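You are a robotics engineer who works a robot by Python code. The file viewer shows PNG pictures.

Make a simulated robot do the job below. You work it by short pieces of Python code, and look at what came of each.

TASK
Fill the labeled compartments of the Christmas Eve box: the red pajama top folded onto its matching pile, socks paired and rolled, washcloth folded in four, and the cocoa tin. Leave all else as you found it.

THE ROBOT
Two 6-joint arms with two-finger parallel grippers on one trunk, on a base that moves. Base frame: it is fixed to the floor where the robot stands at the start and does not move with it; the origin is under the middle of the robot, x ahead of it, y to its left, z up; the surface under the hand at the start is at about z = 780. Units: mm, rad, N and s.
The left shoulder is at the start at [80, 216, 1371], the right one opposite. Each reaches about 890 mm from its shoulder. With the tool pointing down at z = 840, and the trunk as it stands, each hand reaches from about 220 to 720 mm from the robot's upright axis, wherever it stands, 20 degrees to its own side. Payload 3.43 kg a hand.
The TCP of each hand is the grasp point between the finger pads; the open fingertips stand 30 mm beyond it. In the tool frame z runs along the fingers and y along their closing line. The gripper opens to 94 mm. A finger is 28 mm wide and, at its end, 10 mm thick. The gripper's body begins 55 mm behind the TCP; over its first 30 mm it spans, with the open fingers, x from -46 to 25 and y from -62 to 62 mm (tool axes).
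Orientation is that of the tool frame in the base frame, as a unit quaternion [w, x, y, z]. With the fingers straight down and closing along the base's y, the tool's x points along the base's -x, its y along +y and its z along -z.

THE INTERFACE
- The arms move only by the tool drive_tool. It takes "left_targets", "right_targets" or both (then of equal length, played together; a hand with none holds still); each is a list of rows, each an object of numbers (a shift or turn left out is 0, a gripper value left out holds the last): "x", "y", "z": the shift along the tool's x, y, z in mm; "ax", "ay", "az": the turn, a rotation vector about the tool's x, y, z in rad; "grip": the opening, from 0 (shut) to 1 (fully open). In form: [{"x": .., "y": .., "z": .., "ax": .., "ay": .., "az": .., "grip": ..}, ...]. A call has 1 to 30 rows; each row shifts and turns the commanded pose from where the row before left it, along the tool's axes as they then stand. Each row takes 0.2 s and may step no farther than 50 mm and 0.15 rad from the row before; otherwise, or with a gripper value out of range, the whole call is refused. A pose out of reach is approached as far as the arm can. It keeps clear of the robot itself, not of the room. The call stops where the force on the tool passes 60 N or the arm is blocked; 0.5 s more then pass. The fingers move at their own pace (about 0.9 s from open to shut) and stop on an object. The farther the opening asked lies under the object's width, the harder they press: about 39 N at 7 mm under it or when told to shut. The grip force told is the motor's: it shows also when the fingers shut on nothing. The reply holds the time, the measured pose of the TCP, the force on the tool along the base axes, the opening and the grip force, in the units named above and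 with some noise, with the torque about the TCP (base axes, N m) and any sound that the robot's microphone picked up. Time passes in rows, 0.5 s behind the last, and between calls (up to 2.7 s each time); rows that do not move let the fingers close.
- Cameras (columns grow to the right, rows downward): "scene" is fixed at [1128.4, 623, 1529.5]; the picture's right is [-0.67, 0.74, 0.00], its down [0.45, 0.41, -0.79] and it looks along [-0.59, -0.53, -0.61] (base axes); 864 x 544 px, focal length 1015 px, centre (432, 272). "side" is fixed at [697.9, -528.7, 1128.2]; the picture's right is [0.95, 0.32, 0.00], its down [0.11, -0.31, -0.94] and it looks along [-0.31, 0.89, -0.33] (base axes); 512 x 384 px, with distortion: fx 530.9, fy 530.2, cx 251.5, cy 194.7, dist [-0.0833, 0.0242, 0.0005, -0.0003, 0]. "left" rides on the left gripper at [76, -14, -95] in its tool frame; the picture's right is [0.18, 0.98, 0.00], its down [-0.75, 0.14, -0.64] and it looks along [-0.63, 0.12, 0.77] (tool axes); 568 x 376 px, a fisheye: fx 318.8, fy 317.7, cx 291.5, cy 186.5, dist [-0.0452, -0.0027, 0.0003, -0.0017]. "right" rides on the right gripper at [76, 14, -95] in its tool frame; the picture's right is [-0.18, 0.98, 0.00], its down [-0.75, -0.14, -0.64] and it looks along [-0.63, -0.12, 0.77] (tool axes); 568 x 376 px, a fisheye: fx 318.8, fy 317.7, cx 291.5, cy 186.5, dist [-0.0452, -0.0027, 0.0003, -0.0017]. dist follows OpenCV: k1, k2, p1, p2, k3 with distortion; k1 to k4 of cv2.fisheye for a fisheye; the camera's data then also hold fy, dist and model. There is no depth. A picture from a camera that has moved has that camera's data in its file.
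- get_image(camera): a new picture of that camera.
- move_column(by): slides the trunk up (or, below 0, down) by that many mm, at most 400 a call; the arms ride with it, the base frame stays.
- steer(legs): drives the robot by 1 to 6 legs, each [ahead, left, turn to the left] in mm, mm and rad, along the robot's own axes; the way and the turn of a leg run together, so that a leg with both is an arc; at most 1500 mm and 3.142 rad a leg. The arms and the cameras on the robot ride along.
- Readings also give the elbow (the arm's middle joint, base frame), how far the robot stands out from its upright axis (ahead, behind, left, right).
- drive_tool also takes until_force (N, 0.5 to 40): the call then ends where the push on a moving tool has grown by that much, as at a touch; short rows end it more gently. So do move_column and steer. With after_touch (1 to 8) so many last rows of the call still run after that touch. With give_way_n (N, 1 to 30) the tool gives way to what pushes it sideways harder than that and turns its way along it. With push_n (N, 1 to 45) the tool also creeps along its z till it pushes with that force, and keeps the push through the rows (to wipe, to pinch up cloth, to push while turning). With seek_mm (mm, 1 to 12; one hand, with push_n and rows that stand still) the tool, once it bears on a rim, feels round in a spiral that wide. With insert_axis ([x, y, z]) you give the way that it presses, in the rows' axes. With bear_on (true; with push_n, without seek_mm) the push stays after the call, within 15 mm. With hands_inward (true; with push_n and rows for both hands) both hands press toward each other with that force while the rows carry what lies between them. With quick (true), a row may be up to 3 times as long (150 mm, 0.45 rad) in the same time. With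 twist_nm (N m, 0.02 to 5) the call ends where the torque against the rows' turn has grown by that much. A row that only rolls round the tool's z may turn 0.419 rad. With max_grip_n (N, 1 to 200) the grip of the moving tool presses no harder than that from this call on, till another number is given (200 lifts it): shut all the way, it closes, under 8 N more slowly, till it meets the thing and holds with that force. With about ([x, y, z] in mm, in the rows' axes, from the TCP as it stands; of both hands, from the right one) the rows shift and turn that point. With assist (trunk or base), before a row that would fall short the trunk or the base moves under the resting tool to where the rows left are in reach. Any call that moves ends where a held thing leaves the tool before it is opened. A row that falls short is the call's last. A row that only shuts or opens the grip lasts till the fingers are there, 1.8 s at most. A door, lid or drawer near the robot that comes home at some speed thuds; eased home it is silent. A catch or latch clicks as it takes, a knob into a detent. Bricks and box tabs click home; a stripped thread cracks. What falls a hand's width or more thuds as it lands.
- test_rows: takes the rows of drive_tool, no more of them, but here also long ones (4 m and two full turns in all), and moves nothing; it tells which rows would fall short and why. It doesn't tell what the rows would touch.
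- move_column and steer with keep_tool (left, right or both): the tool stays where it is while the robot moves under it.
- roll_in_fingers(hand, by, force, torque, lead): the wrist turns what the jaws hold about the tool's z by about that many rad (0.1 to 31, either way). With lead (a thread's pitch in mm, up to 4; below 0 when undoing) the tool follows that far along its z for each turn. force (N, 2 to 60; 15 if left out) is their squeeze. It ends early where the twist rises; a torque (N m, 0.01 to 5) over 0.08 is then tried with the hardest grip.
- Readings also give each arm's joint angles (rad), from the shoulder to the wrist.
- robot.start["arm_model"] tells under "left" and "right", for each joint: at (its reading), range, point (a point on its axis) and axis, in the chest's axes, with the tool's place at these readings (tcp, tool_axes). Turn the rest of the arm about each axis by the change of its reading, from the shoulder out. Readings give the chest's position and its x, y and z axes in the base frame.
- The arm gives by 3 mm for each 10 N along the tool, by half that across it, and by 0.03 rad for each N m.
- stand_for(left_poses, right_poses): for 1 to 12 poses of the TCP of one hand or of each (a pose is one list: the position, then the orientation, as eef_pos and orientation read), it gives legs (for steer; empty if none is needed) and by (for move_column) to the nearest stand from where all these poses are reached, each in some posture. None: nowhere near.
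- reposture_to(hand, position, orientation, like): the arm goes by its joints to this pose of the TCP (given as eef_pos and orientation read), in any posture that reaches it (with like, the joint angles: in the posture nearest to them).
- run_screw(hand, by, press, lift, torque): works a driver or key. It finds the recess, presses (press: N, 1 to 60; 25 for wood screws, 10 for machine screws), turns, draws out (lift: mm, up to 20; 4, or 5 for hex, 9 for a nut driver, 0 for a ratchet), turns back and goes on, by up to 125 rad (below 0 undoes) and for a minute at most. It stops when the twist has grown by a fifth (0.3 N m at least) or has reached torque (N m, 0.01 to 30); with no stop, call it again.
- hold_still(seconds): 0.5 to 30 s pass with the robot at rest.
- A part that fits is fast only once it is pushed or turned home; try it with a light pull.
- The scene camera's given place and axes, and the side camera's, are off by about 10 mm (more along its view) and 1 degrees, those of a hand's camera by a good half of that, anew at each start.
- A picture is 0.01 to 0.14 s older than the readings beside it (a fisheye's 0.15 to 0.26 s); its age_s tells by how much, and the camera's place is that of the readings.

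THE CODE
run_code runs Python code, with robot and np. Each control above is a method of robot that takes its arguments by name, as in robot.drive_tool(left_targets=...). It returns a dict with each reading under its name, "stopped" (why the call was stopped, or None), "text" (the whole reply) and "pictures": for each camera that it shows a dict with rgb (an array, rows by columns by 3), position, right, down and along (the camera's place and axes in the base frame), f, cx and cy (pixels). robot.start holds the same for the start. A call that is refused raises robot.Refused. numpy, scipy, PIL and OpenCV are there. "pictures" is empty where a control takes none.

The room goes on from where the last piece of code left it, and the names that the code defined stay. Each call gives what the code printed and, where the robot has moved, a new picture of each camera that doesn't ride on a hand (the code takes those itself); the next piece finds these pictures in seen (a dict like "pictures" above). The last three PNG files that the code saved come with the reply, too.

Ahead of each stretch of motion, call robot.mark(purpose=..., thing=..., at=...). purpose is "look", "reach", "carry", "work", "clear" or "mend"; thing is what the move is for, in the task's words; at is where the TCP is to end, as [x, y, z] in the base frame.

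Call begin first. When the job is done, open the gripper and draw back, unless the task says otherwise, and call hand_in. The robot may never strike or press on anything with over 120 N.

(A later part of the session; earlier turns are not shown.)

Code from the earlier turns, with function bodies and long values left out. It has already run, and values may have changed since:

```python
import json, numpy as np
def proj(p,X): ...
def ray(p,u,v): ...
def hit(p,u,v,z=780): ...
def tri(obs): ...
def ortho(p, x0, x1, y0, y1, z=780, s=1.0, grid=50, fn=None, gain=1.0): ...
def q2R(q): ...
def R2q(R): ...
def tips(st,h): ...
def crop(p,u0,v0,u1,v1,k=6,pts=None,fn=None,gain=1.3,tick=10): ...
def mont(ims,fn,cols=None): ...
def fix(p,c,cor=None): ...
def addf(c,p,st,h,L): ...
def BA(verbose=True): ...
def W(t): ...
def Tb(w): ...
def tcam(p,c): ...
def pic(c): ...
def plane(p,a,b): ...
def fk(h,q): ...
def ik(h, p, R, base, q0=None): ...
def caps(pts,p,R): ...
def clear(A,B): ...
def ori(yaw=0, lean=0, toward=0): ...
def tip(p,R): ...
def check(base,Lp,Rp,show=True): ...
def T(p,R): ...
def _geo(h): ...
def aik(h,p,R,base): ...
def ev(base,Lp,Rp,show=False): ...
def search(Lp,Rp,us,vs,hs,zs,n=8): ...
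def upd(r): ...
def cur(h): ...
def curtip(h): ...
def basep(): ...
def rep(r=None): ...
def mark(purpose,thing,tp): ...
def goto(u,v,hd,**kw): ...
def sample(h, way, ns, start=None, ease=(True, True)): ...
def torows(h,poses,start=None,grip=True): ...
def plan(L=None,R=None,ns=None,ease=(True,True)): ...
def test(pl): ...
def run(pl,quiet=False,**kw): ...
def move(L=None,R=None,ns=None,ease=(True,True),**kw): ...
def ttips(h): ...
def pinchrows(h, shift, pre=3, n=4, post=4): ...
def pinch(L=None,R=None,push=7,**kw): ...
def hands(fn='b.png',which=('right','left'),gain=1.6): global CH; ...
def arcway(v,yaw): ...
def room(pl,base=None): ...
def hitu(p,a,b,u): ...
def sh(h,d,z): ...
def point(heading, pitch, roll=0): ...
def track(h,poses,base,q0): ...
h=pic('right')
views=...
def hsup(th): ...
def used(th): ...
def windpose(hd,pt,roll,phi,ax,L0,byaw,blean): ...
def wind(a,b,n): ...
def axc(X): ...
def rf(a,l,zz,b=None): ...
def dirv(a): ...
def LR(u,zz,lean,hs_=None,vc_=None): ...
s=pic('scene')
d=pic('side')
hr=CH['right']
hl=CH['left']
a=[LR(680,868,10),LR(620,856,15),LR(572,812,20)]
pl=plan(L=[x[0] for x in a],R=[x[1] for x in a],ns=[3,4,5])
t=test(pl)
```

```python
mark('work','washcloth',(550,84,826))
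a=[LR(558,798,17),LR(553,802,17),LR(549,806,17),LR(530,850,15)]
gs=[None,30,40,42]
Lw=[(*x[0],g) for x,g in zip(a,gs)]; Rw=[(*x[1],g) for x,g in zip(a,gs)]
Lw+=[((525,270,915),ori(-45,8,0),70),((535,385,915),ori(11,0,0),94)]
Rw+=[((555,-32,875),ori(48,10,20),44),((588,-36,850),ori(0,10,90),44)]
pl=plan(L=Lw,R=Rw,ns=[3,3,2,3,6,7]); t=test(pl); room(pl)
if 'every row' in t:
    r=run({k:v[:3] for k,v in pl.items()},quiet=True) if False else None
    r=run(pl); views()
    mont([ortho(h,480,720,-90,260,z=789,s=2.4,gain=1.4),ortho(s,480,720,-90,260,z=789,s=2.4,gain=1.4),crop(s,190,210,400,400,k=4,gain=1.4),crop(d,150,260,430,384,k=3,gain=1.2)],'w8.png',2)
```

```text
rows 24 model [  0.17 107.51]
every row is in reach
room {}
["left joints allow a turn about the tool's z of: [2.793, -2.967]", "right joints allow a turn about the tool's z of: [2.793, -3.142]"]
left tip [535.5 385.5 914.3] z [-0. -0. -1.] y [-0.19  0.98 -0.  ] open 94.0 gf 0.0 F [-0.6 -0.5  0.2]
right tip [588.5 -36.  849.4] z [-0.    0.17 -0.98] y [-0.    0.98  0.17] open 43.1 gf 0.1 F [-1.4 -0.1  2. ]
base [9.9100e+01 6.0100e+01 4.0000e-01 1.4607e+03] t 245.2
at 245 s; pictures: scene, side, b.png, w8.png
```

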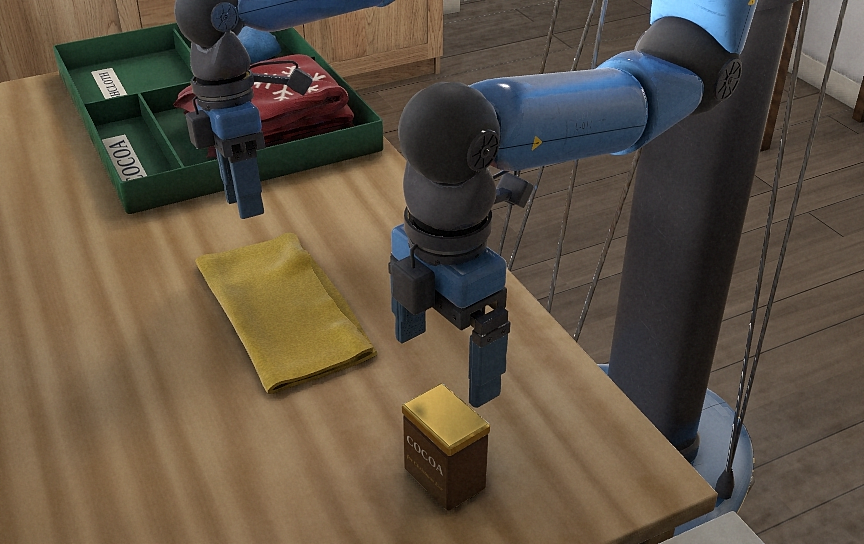

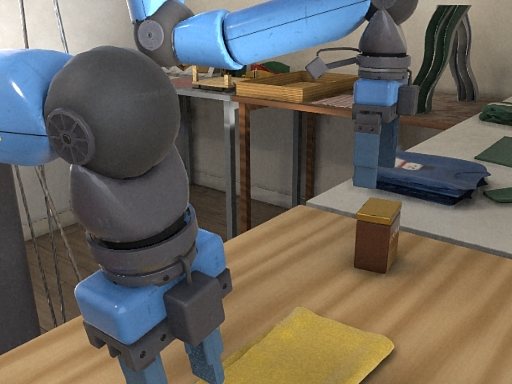

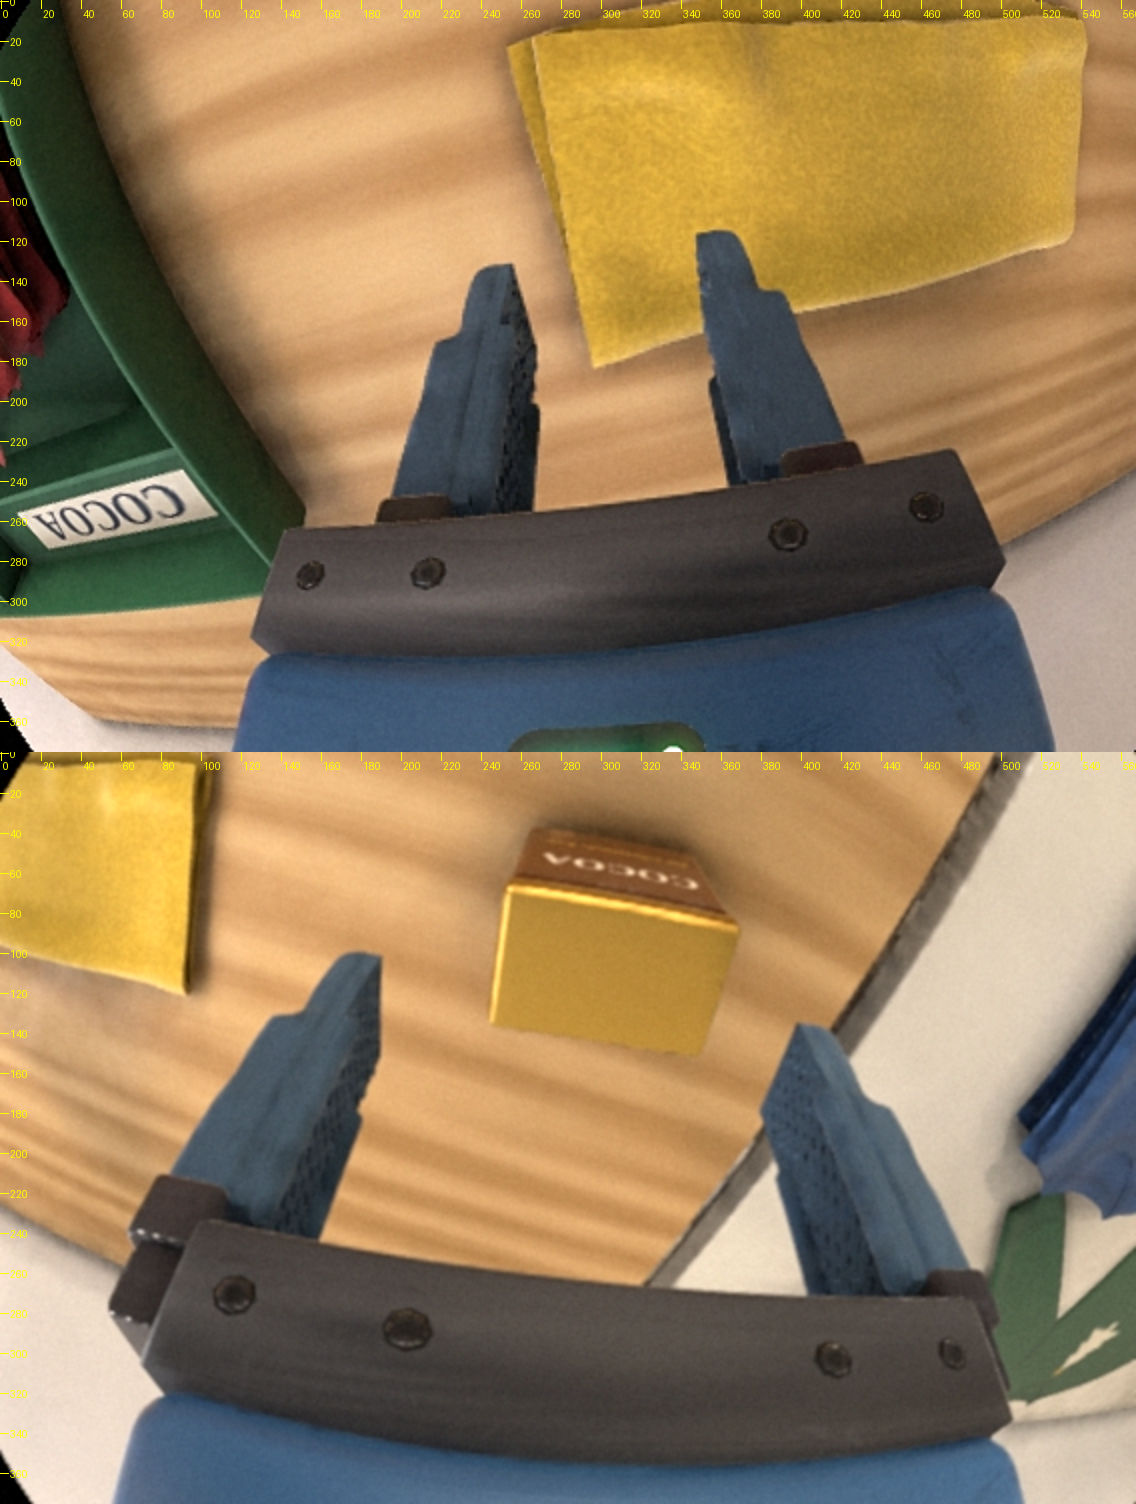

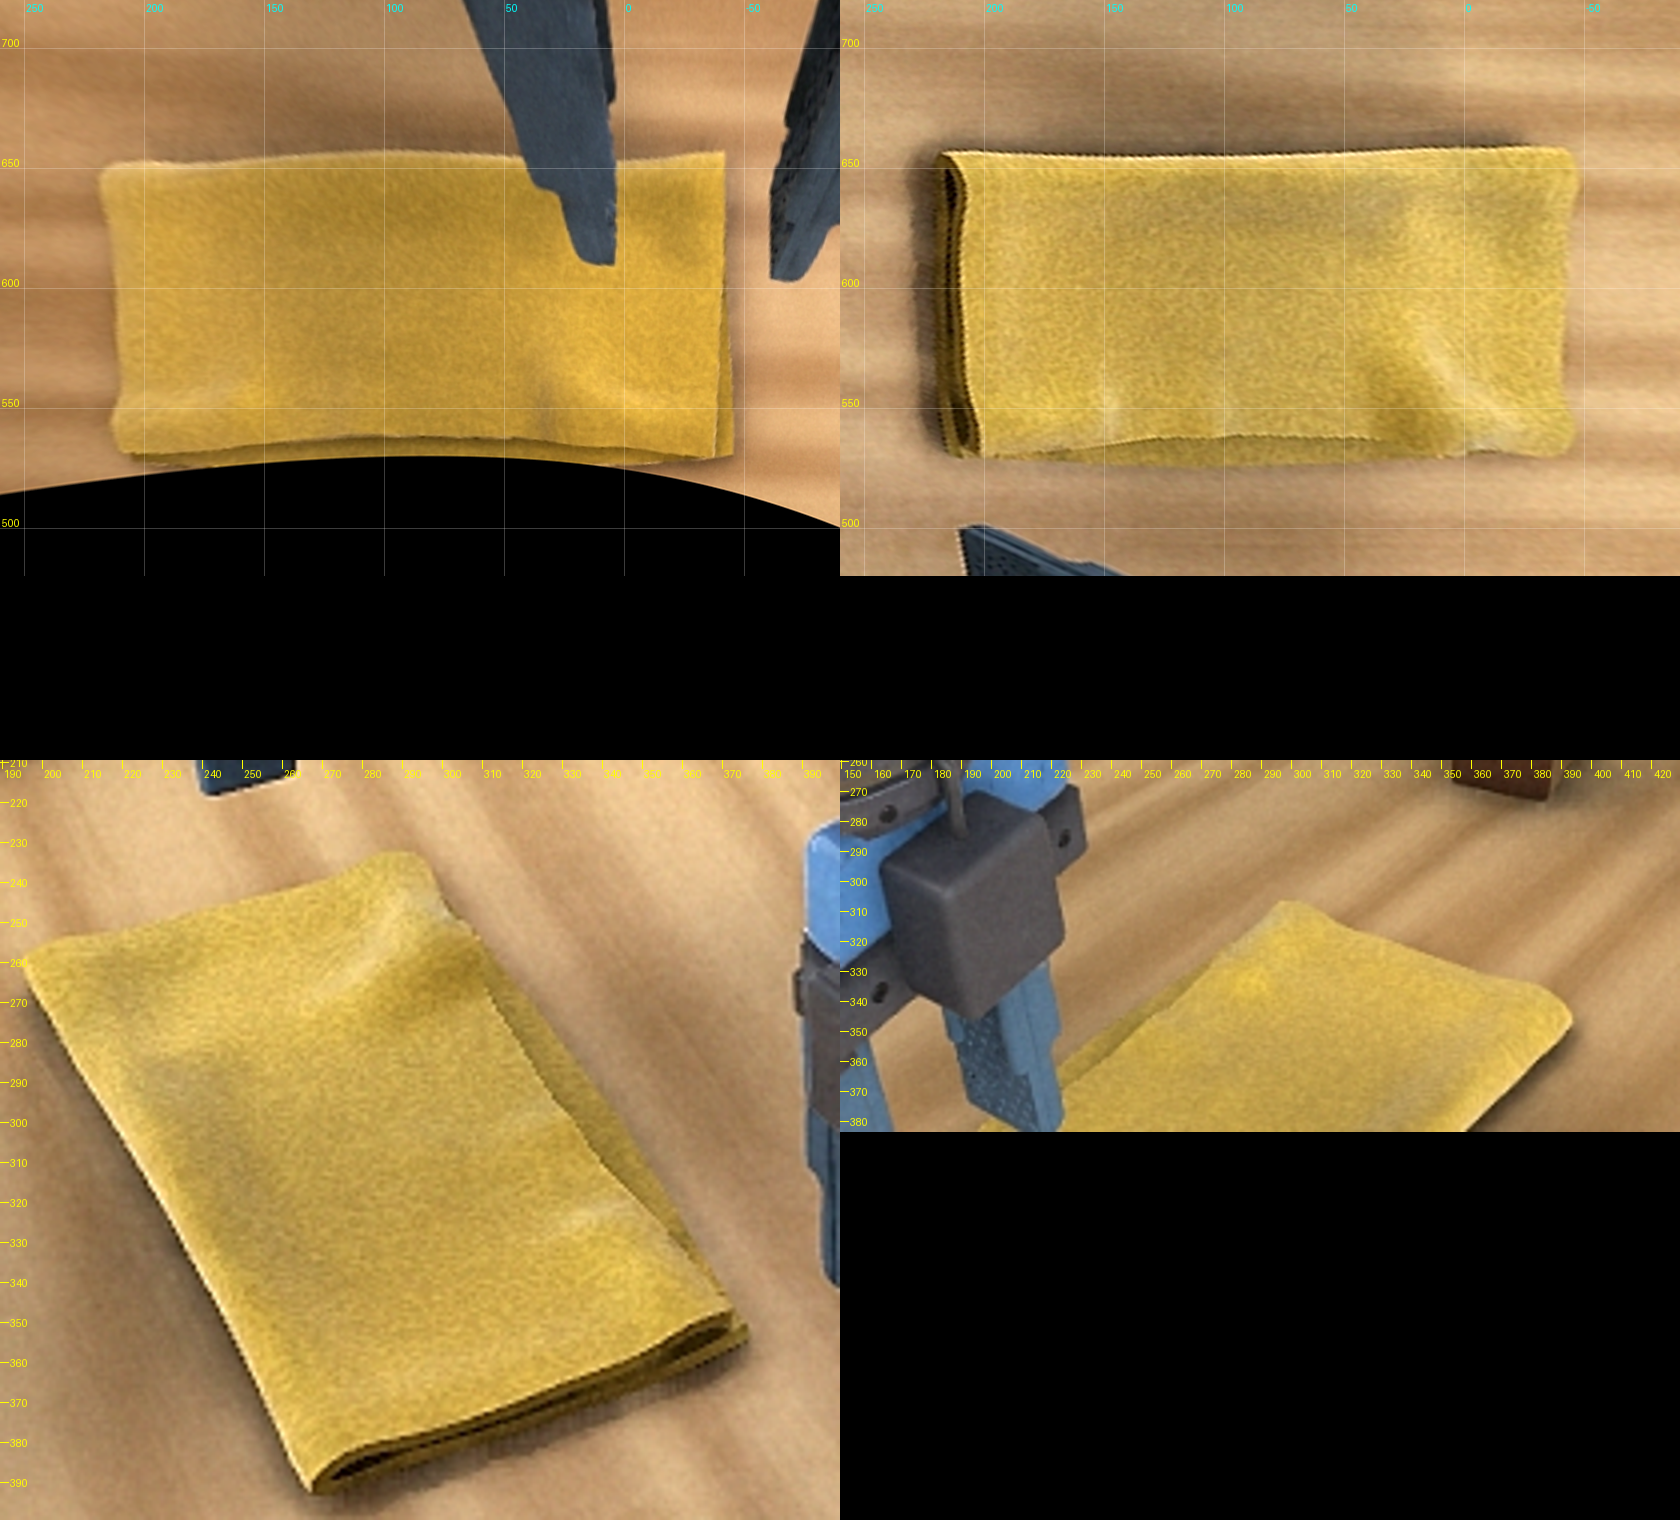

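```python
uf=591
arc=[((uf,-10,787),ori(0,10,90)),((uf,6,830),ori(0,8,90)),((uf,50,865),ori(0,2,90)),((uf,110,866),ori(0,8,-90)),((uf,155,836),ori(0,16,-90)),((uf,176,807),ori(0,20,-90)),((uf,200,815),ori(0,20,-90))]
ev(basep(),[cur('left')]*len(arc),[T(*x) for x in arc],True)
TL=hl
for px in [(252,66),(369,88),(351,151),(244,134)]: print(hit(hl,*px,863).round(1))
mont([crop(hl,230,25,390,165,k=6,gain=1.3),ortho(h,510,680,-80,30,z=789,s=5,gain=1.4,grid=10)],'w9.png')
```

```text
L m 0.17 D 487.95 yaw 0.29 q2 0.06 q4 1.77 q6 1.84 q7 0.10 e[ 234.  294. 1102.] | R m 0.67 D 612.58 yaw 0.24 q2 0.23 q4 1.14 q6 1.33 q7 0.21 e[ 296. -126. 1117.] | clear 308
L m 0.17 D 487.95 yaw 0.29 q2 0.06 q4 1.77 q6 1.84 q7 0.10 e[ 234.  294. 1102.] | R m 0.53 D 586.20 yaw 0.30 q2 0.22 q4 1.30 q6 1.48 q7 0.29 e[ 290. -121. 1115.] | clear 281
L m 0.17 D 487.95 yaw 0.29 q2 0.06 q4 1.77 q6 1.84 q7 0.10 e[ 234.  294. 1102.] | R m 0.41 D 581.12 yaw 0.44 q2 0.28 q4 1.33 q6 1.60 q7 0.45 e[ 303.  -96. 1123.] | clear 220
L m 0.17 D 487.95 yaw 0.29 q2 0.06 q4 1.77 q6 1.84 q7 0.10 e[ 234.  294. 1102.] | R m 0.40 D 623.24 yaw 0.62 q2 0.45 q4 1.07 q6 1.60 q7 0.63 e[ 336.  -42. 1151.] | clear 141
L m 0.17 D 487.95 yaw 0.29 q2 0.06 q4 1.77 q6 1.84 q7 0.10 e[ 234.  294. 1102.] | R m -0.00 D 684.30 yaw 0.73 q2 0.84 q4 0.23 q6 1.27 q7 0.82 e[ 398.   44. 1247.] | clear 62
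L m 0.17 D 487.95 yaw 0.29 q2 0.06 q4 1.77 q6 1.84 q7 0.10 e[ 234.  294. 1102.] | R m -0.41 D 724.84 yaw 0.78 q2 0.82 q4 0.23 q6 1.31 q7 0.88 e[ 386.   51. 1242.] | clear 26
L m 0.17 D 487.95 yaw 0.29 q2 0.06 q4 1.77 q6 1.84 q7 0.10 e[ 234.  294. 1102.] | R m -0.50 D 734.06 yaw 0.81 q2 0.85 q4 0.23 q6 1.34 q7 0.90 e[ 383.   60. 1248.] | clear 5
[525.4 356.9 863. ]
[512.1 425.4 863. ]
[557.2 436.1 863. ]
[571.  366.5 863. ]
at 245 s; pictures: w9.png
```

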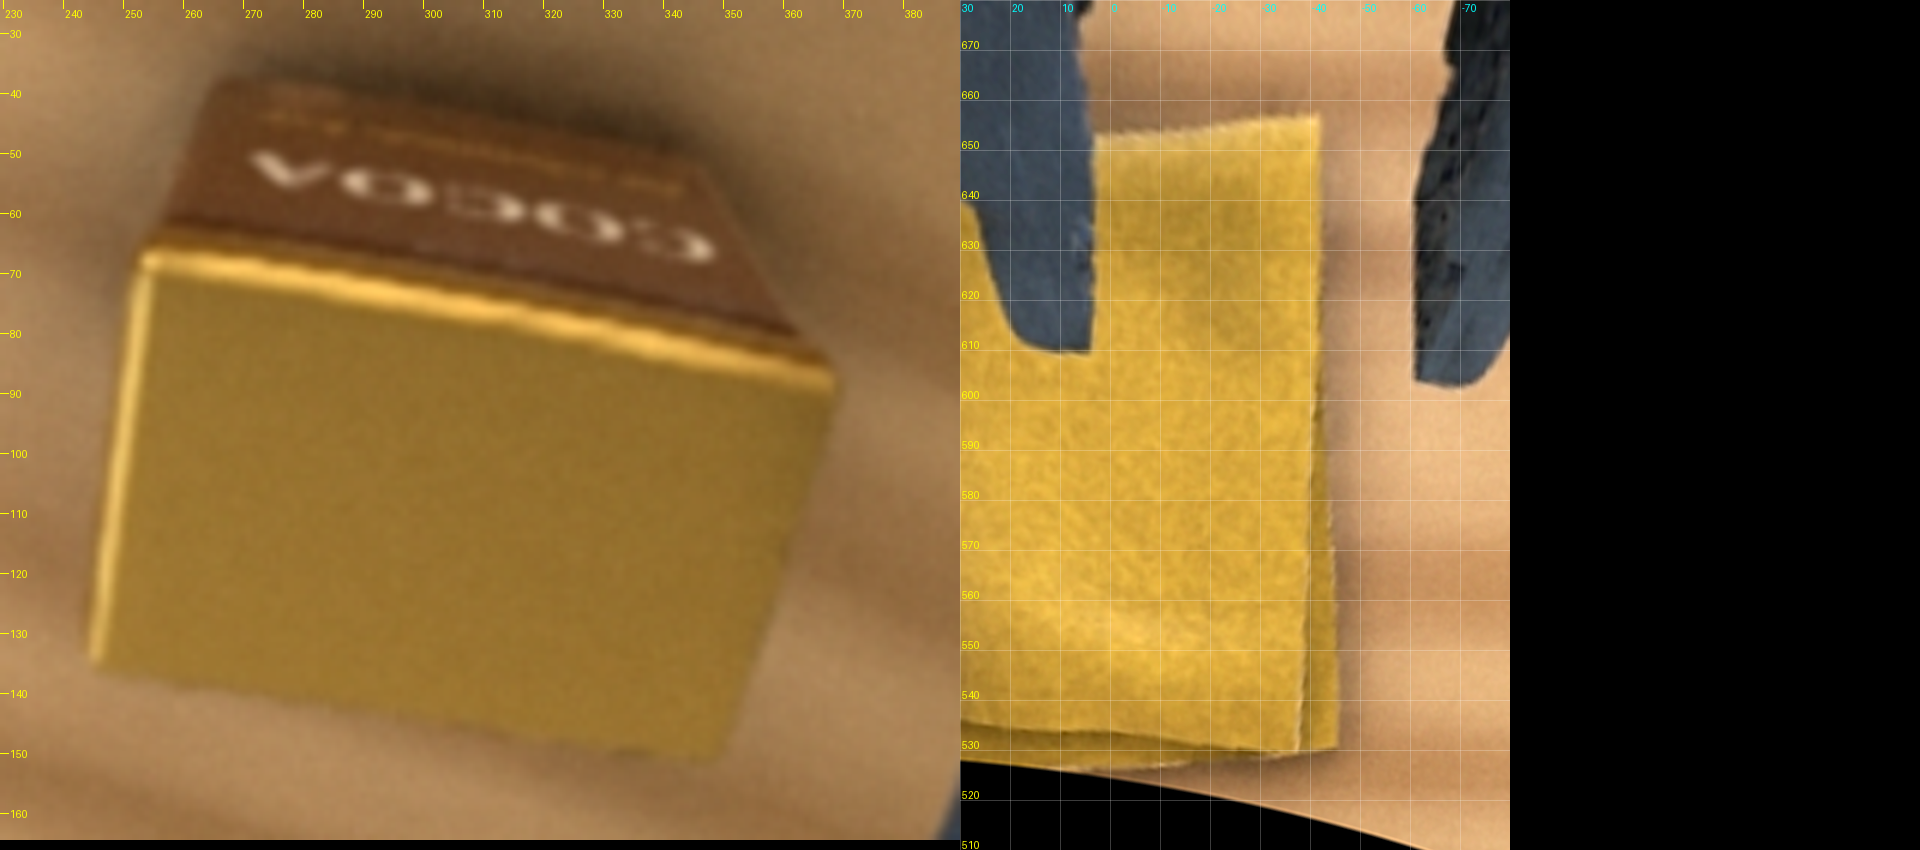

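```python
def ol(yaw,a,b): return ori(yaw,np.hypot(a,b),np.degrees(np.arctan2(b,a)))
arc=[((uf,6,830),ol(0,3,8)),((uf,50,865),ol(0,7,2)),((uf,110,866),ol(0,12,-5)),((uf,155,836),ol(0,17,-10)),((uf,176,807),ol(0,19,-10)),((uf,186,825),ol(0,19,-8))]
print(ev(basep(),[cur('left')]*len(arc),[T(*x) for x in arc],True))
mark('reach','washcloth',(uf,-28,817))
r=move(R=[((uf,-27.5,812),ori(-1,9,90)),((uf,-26.5,787.5),ori(-1,9,90))],ns=[2,3])
if not r['stopped']:
    hands('x0.png',which=('right',))
    mark('work','washcloth',(uf,-12,817))
    r=pinch(R=(0,16,0),push=7); hands(which=('right',))
```

```text
L m 0.17 D 487.95 yaw 0.29 q2 0.06 q4 1.77 q6 1.84 q7 0.10 e[ 234.  294. 1102.] | R m 0.57 D 577.90 yaw 0.30 q2 0.18 q4 1.35 q6 1.44 q7 0.30 e[ 278. -124. 1111.] | clear 280
L m 0.17 D 487.95 yaw 0.29 q2 0.06 q4 1.77 q6 1.84 q7 0.10 e[ 234.  294. 1102.] | R m 0.49 D 562.38 yaw 0.47 q2 0.21 q4 1.43 q6 1.51 q7 0.48 e[ 278. -104. 1114.] | clear 218
L m 0.17 D 487.95 yaw 0.29 q2 0.06 q4 1.77 q6 1.84 q7 0.10 e[ 234.  294. 1102.] | R m 0.53 D 588.42 yaw 0.66 q2 0.30 q4 1.29 q6 1.48 q7 0.67 e[ 292.  -67. 1126.] | clear 142
L m 0.17 D 487.95 yaw 0.29 q2 0.06 q4 1.77 q6 1.84 q7 0.10 e[ 234.  294. 1102.] | R m 0.49 D 634.63 yaw 0.79 q2 0.42 q4 0.98 q6 1.33 q7 0.87 e[ 308.  -25. 1146.] | clear 82
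L m 0.17 D 487.95 yaw 0.29 q2 0.06 q4 1.77 q6 1.84 q7 0.10 e[ 234.  294. 1102.] | R m 0.21 D 662.56 yaw 0.83 q2 0.52 q4 0.72 q6 1.17 q7 0.98 e[ 322.    2. 1164.] | clear 63
L m 0.17 D 487.95 yaw 0.29 q2 0.06 q4 1.77 q6 1.84 q7 0.10 e[ 234.  294. 1102.] | R m 0.33 D 651.17 yaw 0.83 q2 0.49 q4 0.84 q6 1.23 q7 0.95 e[ 315.   -5. 1158.] | clear 61
(np.float64(0.1661116205366926), np.float64(60.585078965267854))
["right joints allow a turn about the tool's z of: [2.793, -3.142]"]
left tip [535.4 385.4 914.3] z [-0. -0. -1.] y [-0.19  0.98 -0.  ] open 94.0 gf 0.1 F [-0.5 -0.5  0.2]
right tip [590.5 -26.5 787.9] z [-0.    0.16 -0.99] y [0.02 0.99 0.16] open 43.1 gf 0.0 F [0.7 1.3 0.5]
base [9.9100e+01 6.0100e+01 4.0000e-01 1.4607e+03] t 246.7
["right joints allow a turn about the tool's z of: [2.618, -3.142]"]
left tip [535.  385.7 915.1] z [-0. -0. -1.] y [-0.19  0.98 -0.  ] open 94.0 gf 0.1 F [-0.6 -0.1  0.2]
right tip [591.  -10.1 785.3] z [ 0.01  0.16 -0.99] y [0.02 0.99 0.16] open 10.3 gf 36.9 F [ 0.5 -1.   6.8]
base [9.9100e+01 6.0100e+01 4.0000e-01 1.4607e+03] t 249.0
at 249 s; pictures: scene, side, x0.png, b.png
```

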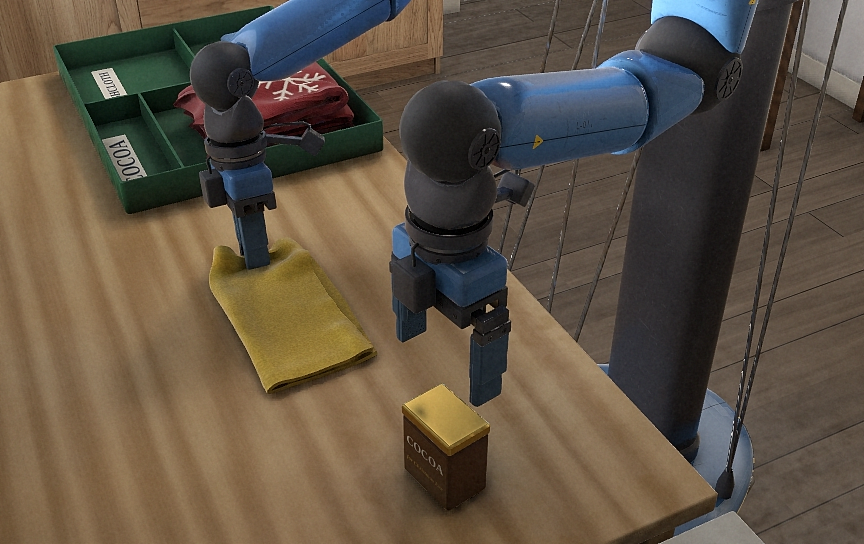

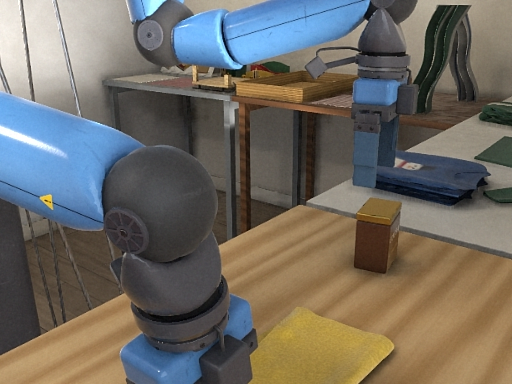

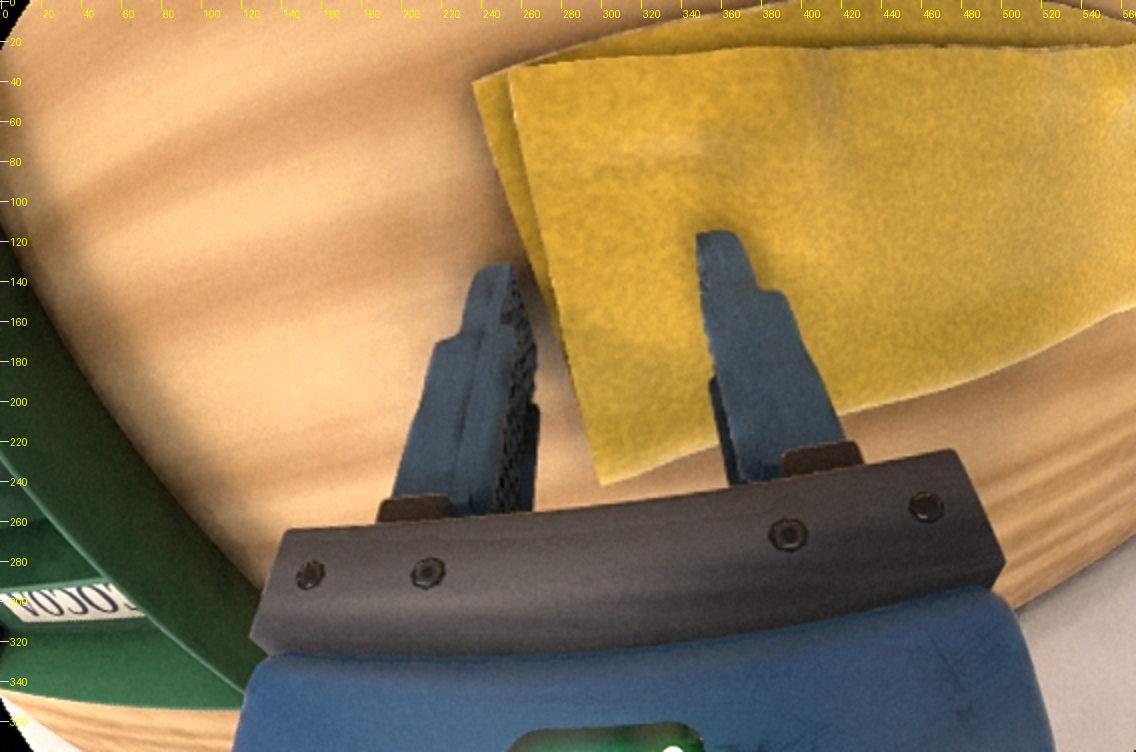

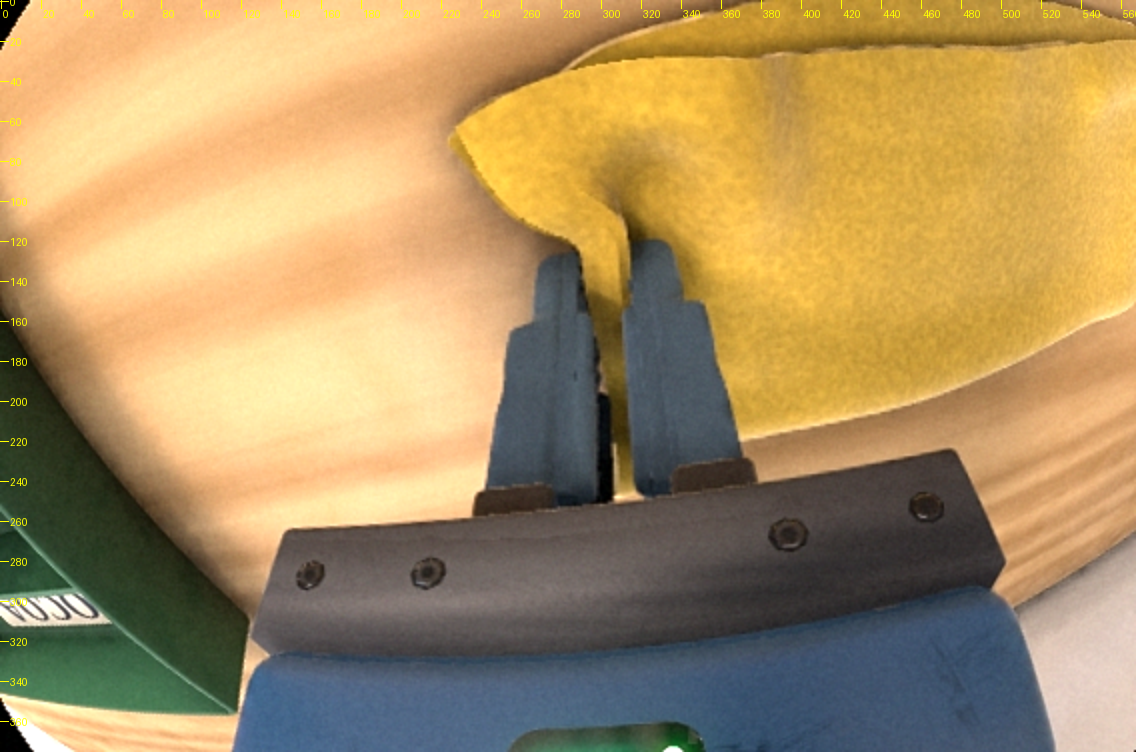

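```python
mark('work','washcloth',(584,178,835))
pl=plan(R=arc[:3]+[((uf,162,828),ol(0,17,-10))],ns=[3,3,3,5]); t=test(pl)
if 'every row' in t:
    r=run(pl); views()
    mont([ortho(h,480,720,20,260,z=789,s=3,gain=1.4),ortho(hl,480,720,20,260,z=789,s=3,gain=1.4),crop(s,220,260,400,410,k=5,gain=1.5),crop(d,200,240,430,384,k=4,gain=1.2)],'x1.png',2)
```

```text
rows 14 model [ 0.16 74.55]
every row is in reach
["right joints allow a turn about the tool's z of: [2.094, -3.84]"]
left tip [535.5 386.1 914.7] z [-0. -0. -1.] y [-0.19  0.98 -0.  ] open 94.0 gf 0.0 F [-0.5 -0.1  0.2]
right tip [590.6 162.2 825.2] z [ 0.28 -0.18 -0.94] y [ 0.02  0.98 -0.18] open 10.2 gf 37.3 F [-2.6  1.3  2.7]
base [9.9100e+01 6.0100e+01 4.0000e-01 1.4607e+03] t 252.2
at 252 s; pictures: scene, side, b.png, x1.png
```

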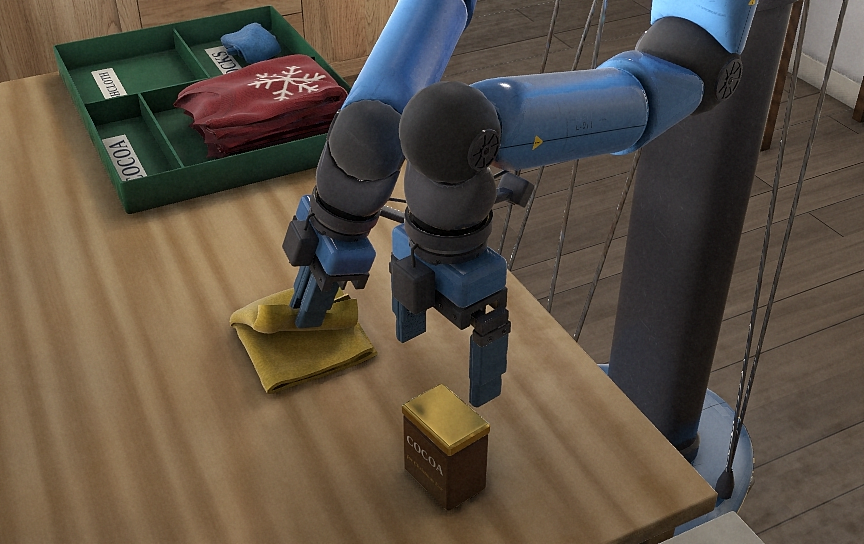

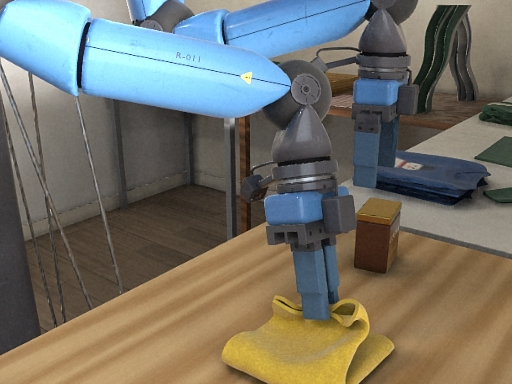

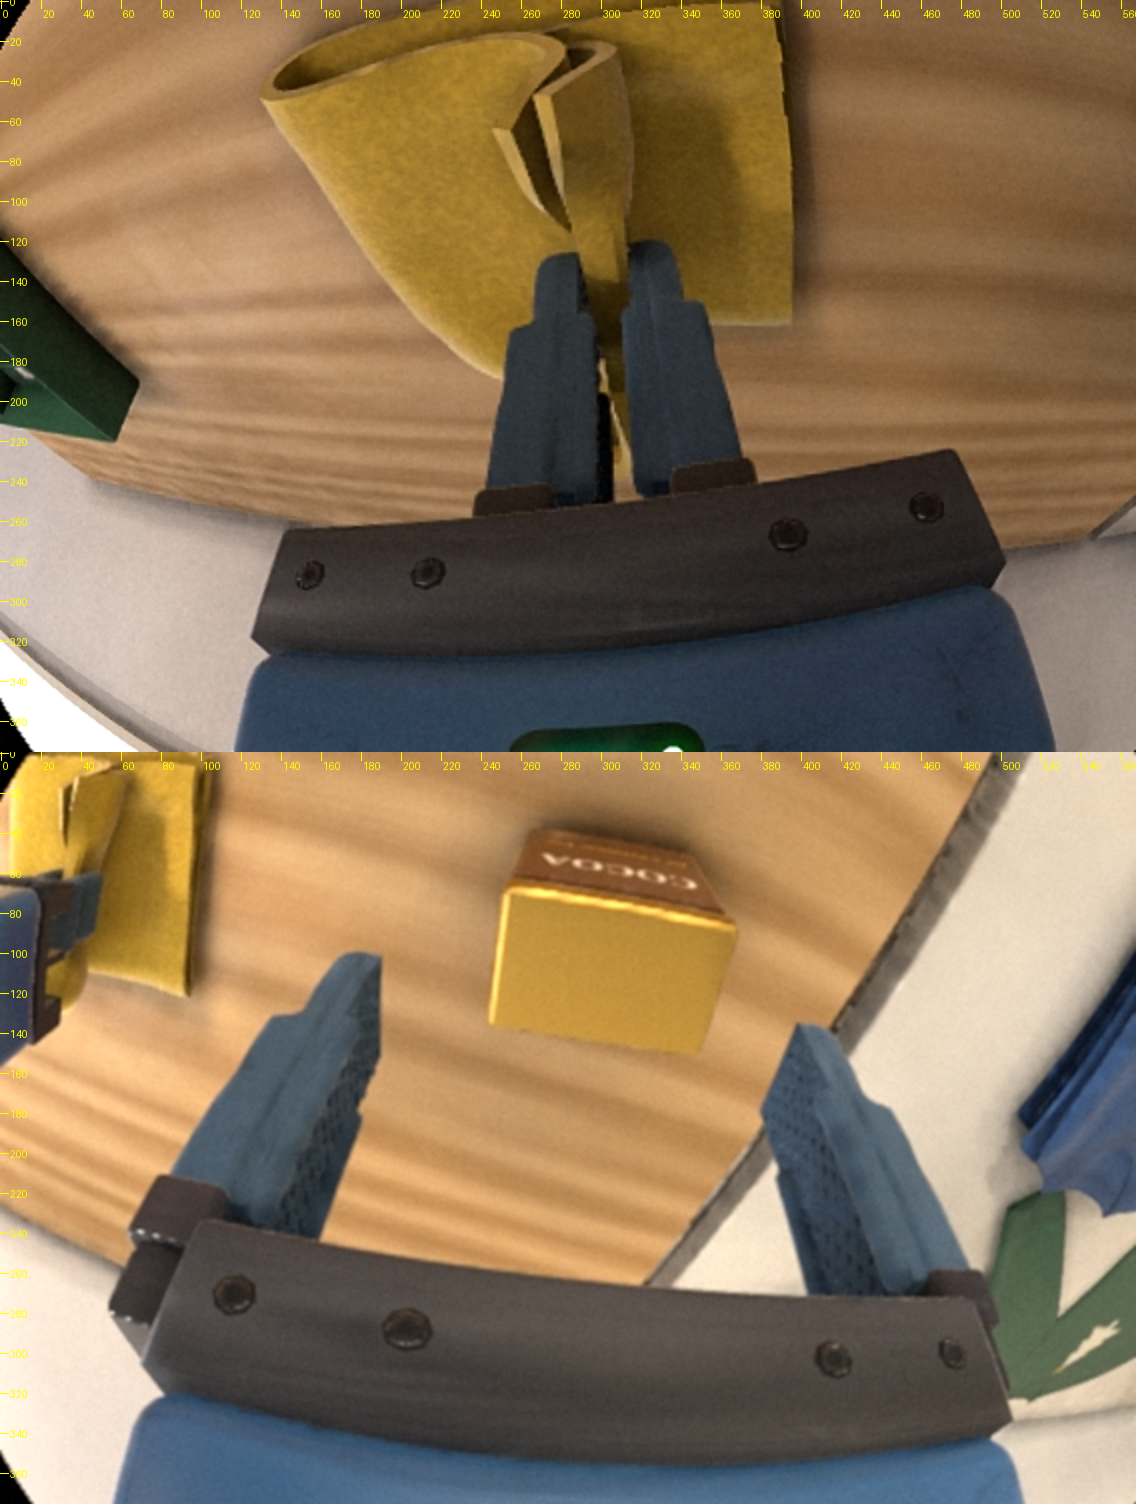

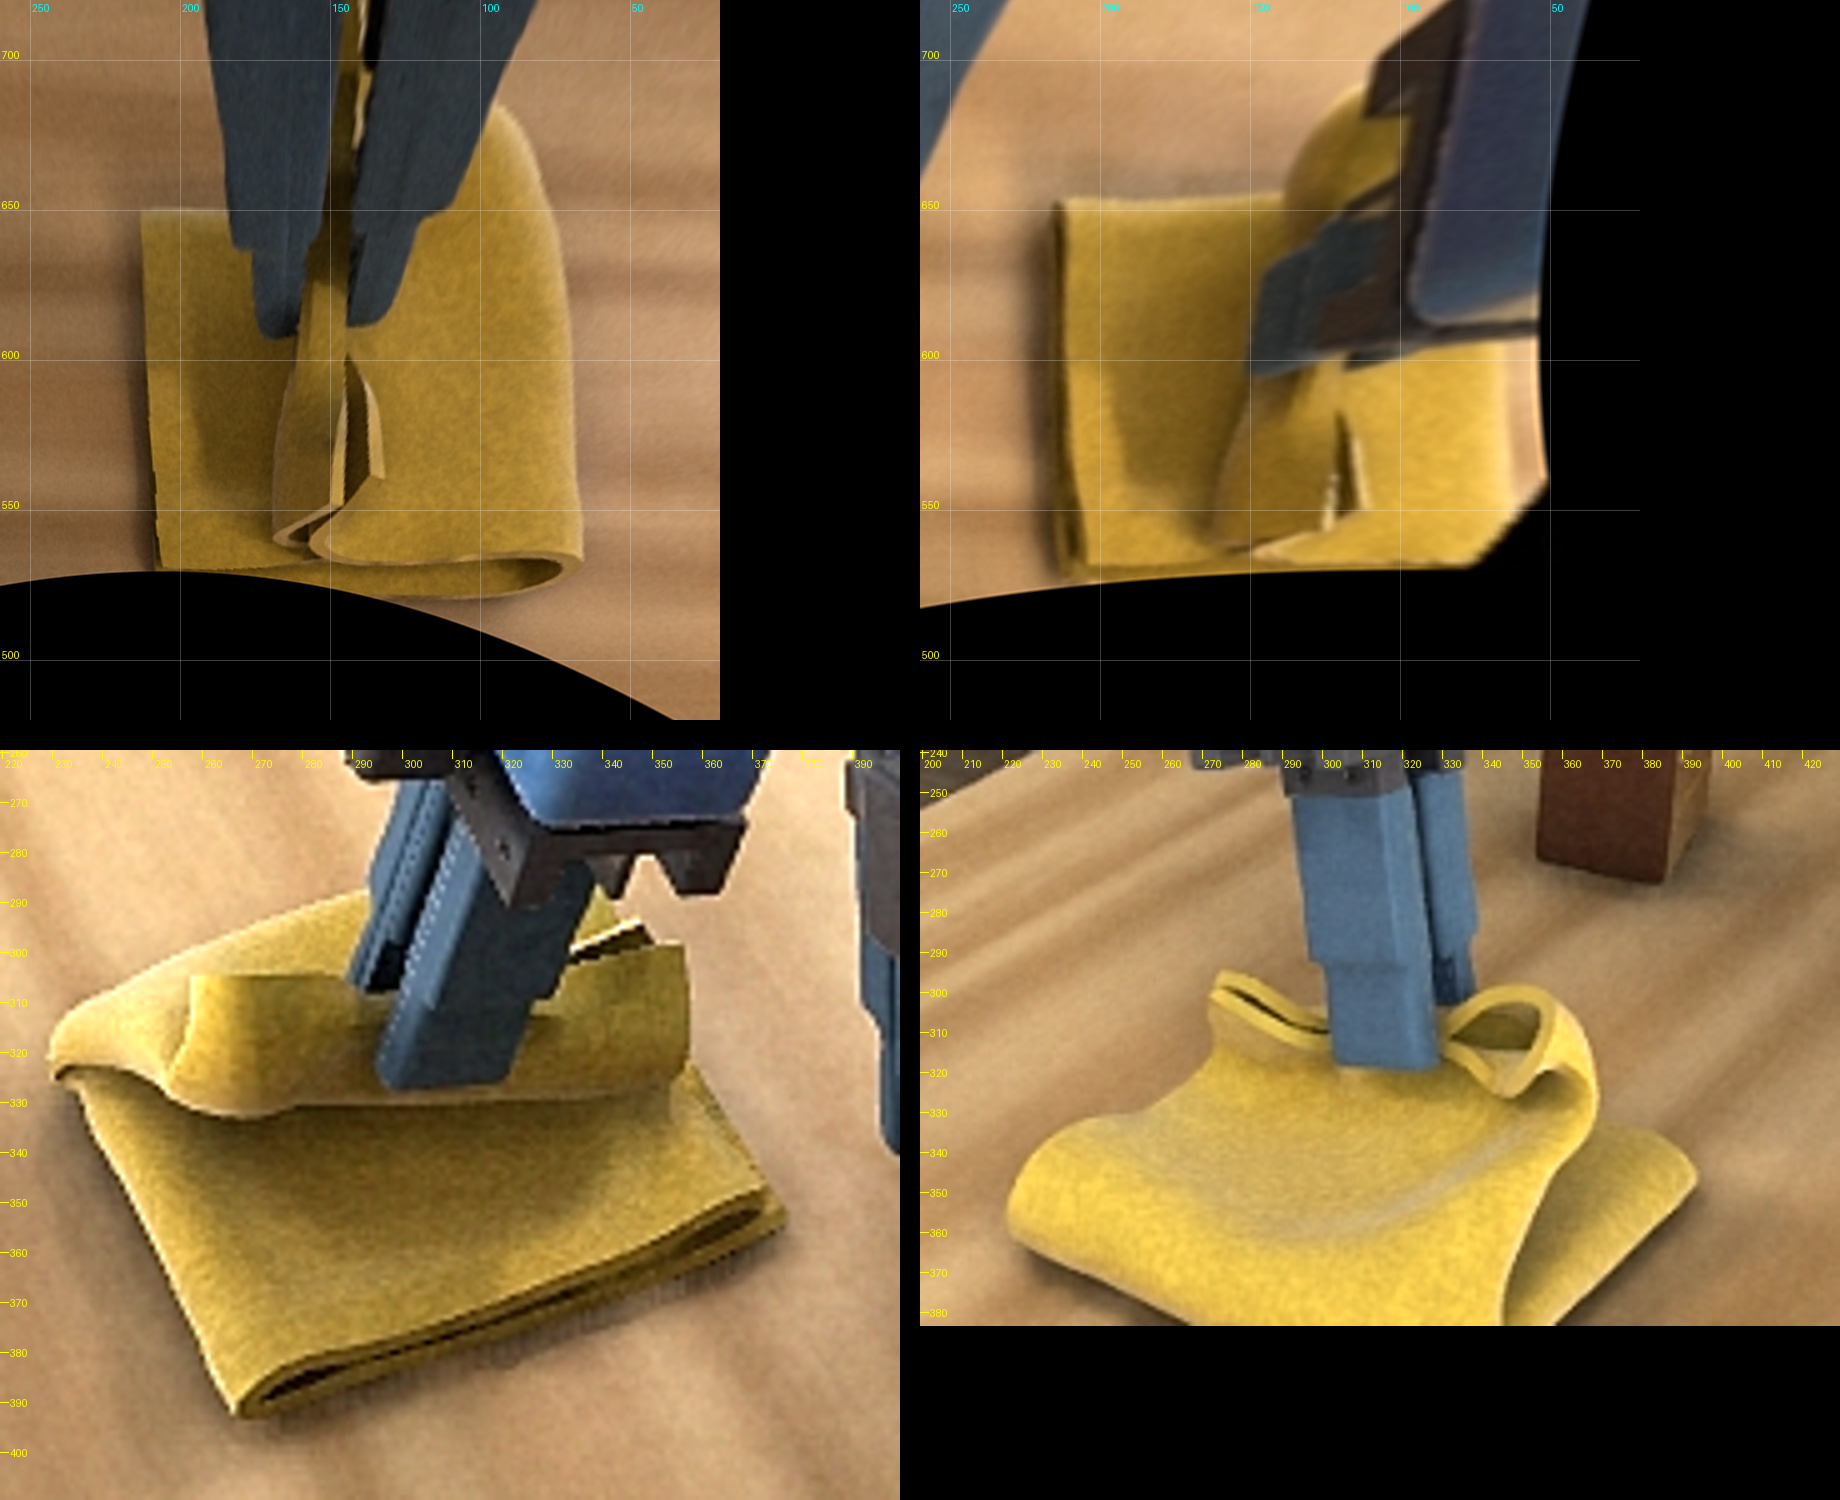

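```python
print(tri([(h,247,64),(s,348.5,294.5),(d,272.5,299.5)]))
print(tri([(h,268,48),(s,356,298.5),(d,275,294.5)]))
print('fold near',tri([(h,130,48),(d,221.5,356)]))
for zz in (790,797,804): print(hit(h,130,48,zz).round(1),hit(h,200,150,zz).round(1),hit(d,221.5,356,zz).round(1))
print('far corner',tri([(s,258,304.5),(d,346,325)]),h['position'])
```

```text
(array([534.42772331, 151.26493428, 829.17693807]), [0.8547076370068514, 1.2096998645449002, 0.7983333472473588])
(array([529.5768041 , 161.26781684, 828.77944958]), [1.4555246435669846, 1.1470127647436652, 1.183018621485523])
fold near (array([528.04943404,  73.92747354, 797.91629318]), [0.633780485997829, 0.6337804859978202])
[532.  67. 790.] [629.3  72.7 790. ] [520.2  81.5 790. ]
[528.9  73.5 797. ] [621.2  78.9 797. ] [526.6  74.6 797. ]
[525.8  80.  804. ] [613.   85.1 804. ] [533.   67.7 804. ]
far corner (array([632.31378555, 139.36244972, 842.11070643]), [1.344842216171638, 1.3448422161718057]) [471.39338919 193.2400942  925.66187794]
at 252 s; pictures: none, as the robot has not moved
```

```python
mark('work','washcloth',(580,200,840))
Rw=[((uf,194,814),ol(0,20,-6)),((uf,208,814),ol(0,21,-3),38),((uf,226,818),ol(0,22,0),40),((uf,215,862),ol(0,17,3),50),((uf-3,112,862),ol(0,3,18),62)]
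pl=plan(R=Rw,ns=[4,3,3,3,6]); t=test(pl)
if 'every row' in t:
    r=run(pl); views()
    mont([ortho(h,480,720,20,260,z=795,s=3,gain=1.4),ortho(s,480,720,20,260,z=795,s=3,gain=1.4),crop(s,220,260,400,410,k=5,gain=1.5),crop(d,200,240,430,384,k=4,gain=1.2)],'x2.png',2)
```

```text
rows 19 model [ 0.16 52.95]
every row is in reach
["right joints allow a turn about the tool's z of: [2.443, -3.316]"]
left tip [535.4 385.6 914.9] z [-0. -0. -1.] y [-0.19  0.98 -0.  ] open 94.0 gf 0.0 F [-0.5 -0.2  0.2]
right tip [587.8 111.5 862.3] z [ 0.05  0.31 -0.95] y [-0.    0.95  0.31] open 62.2 gf 0.1 F [0.1 0.1 1.3]
base [9.9100e+01 6.0100e+01 4.0000e-01 1.4607e+03] t 256.4
at 256 s; pictures: scene, side, b.png, x2.png
```

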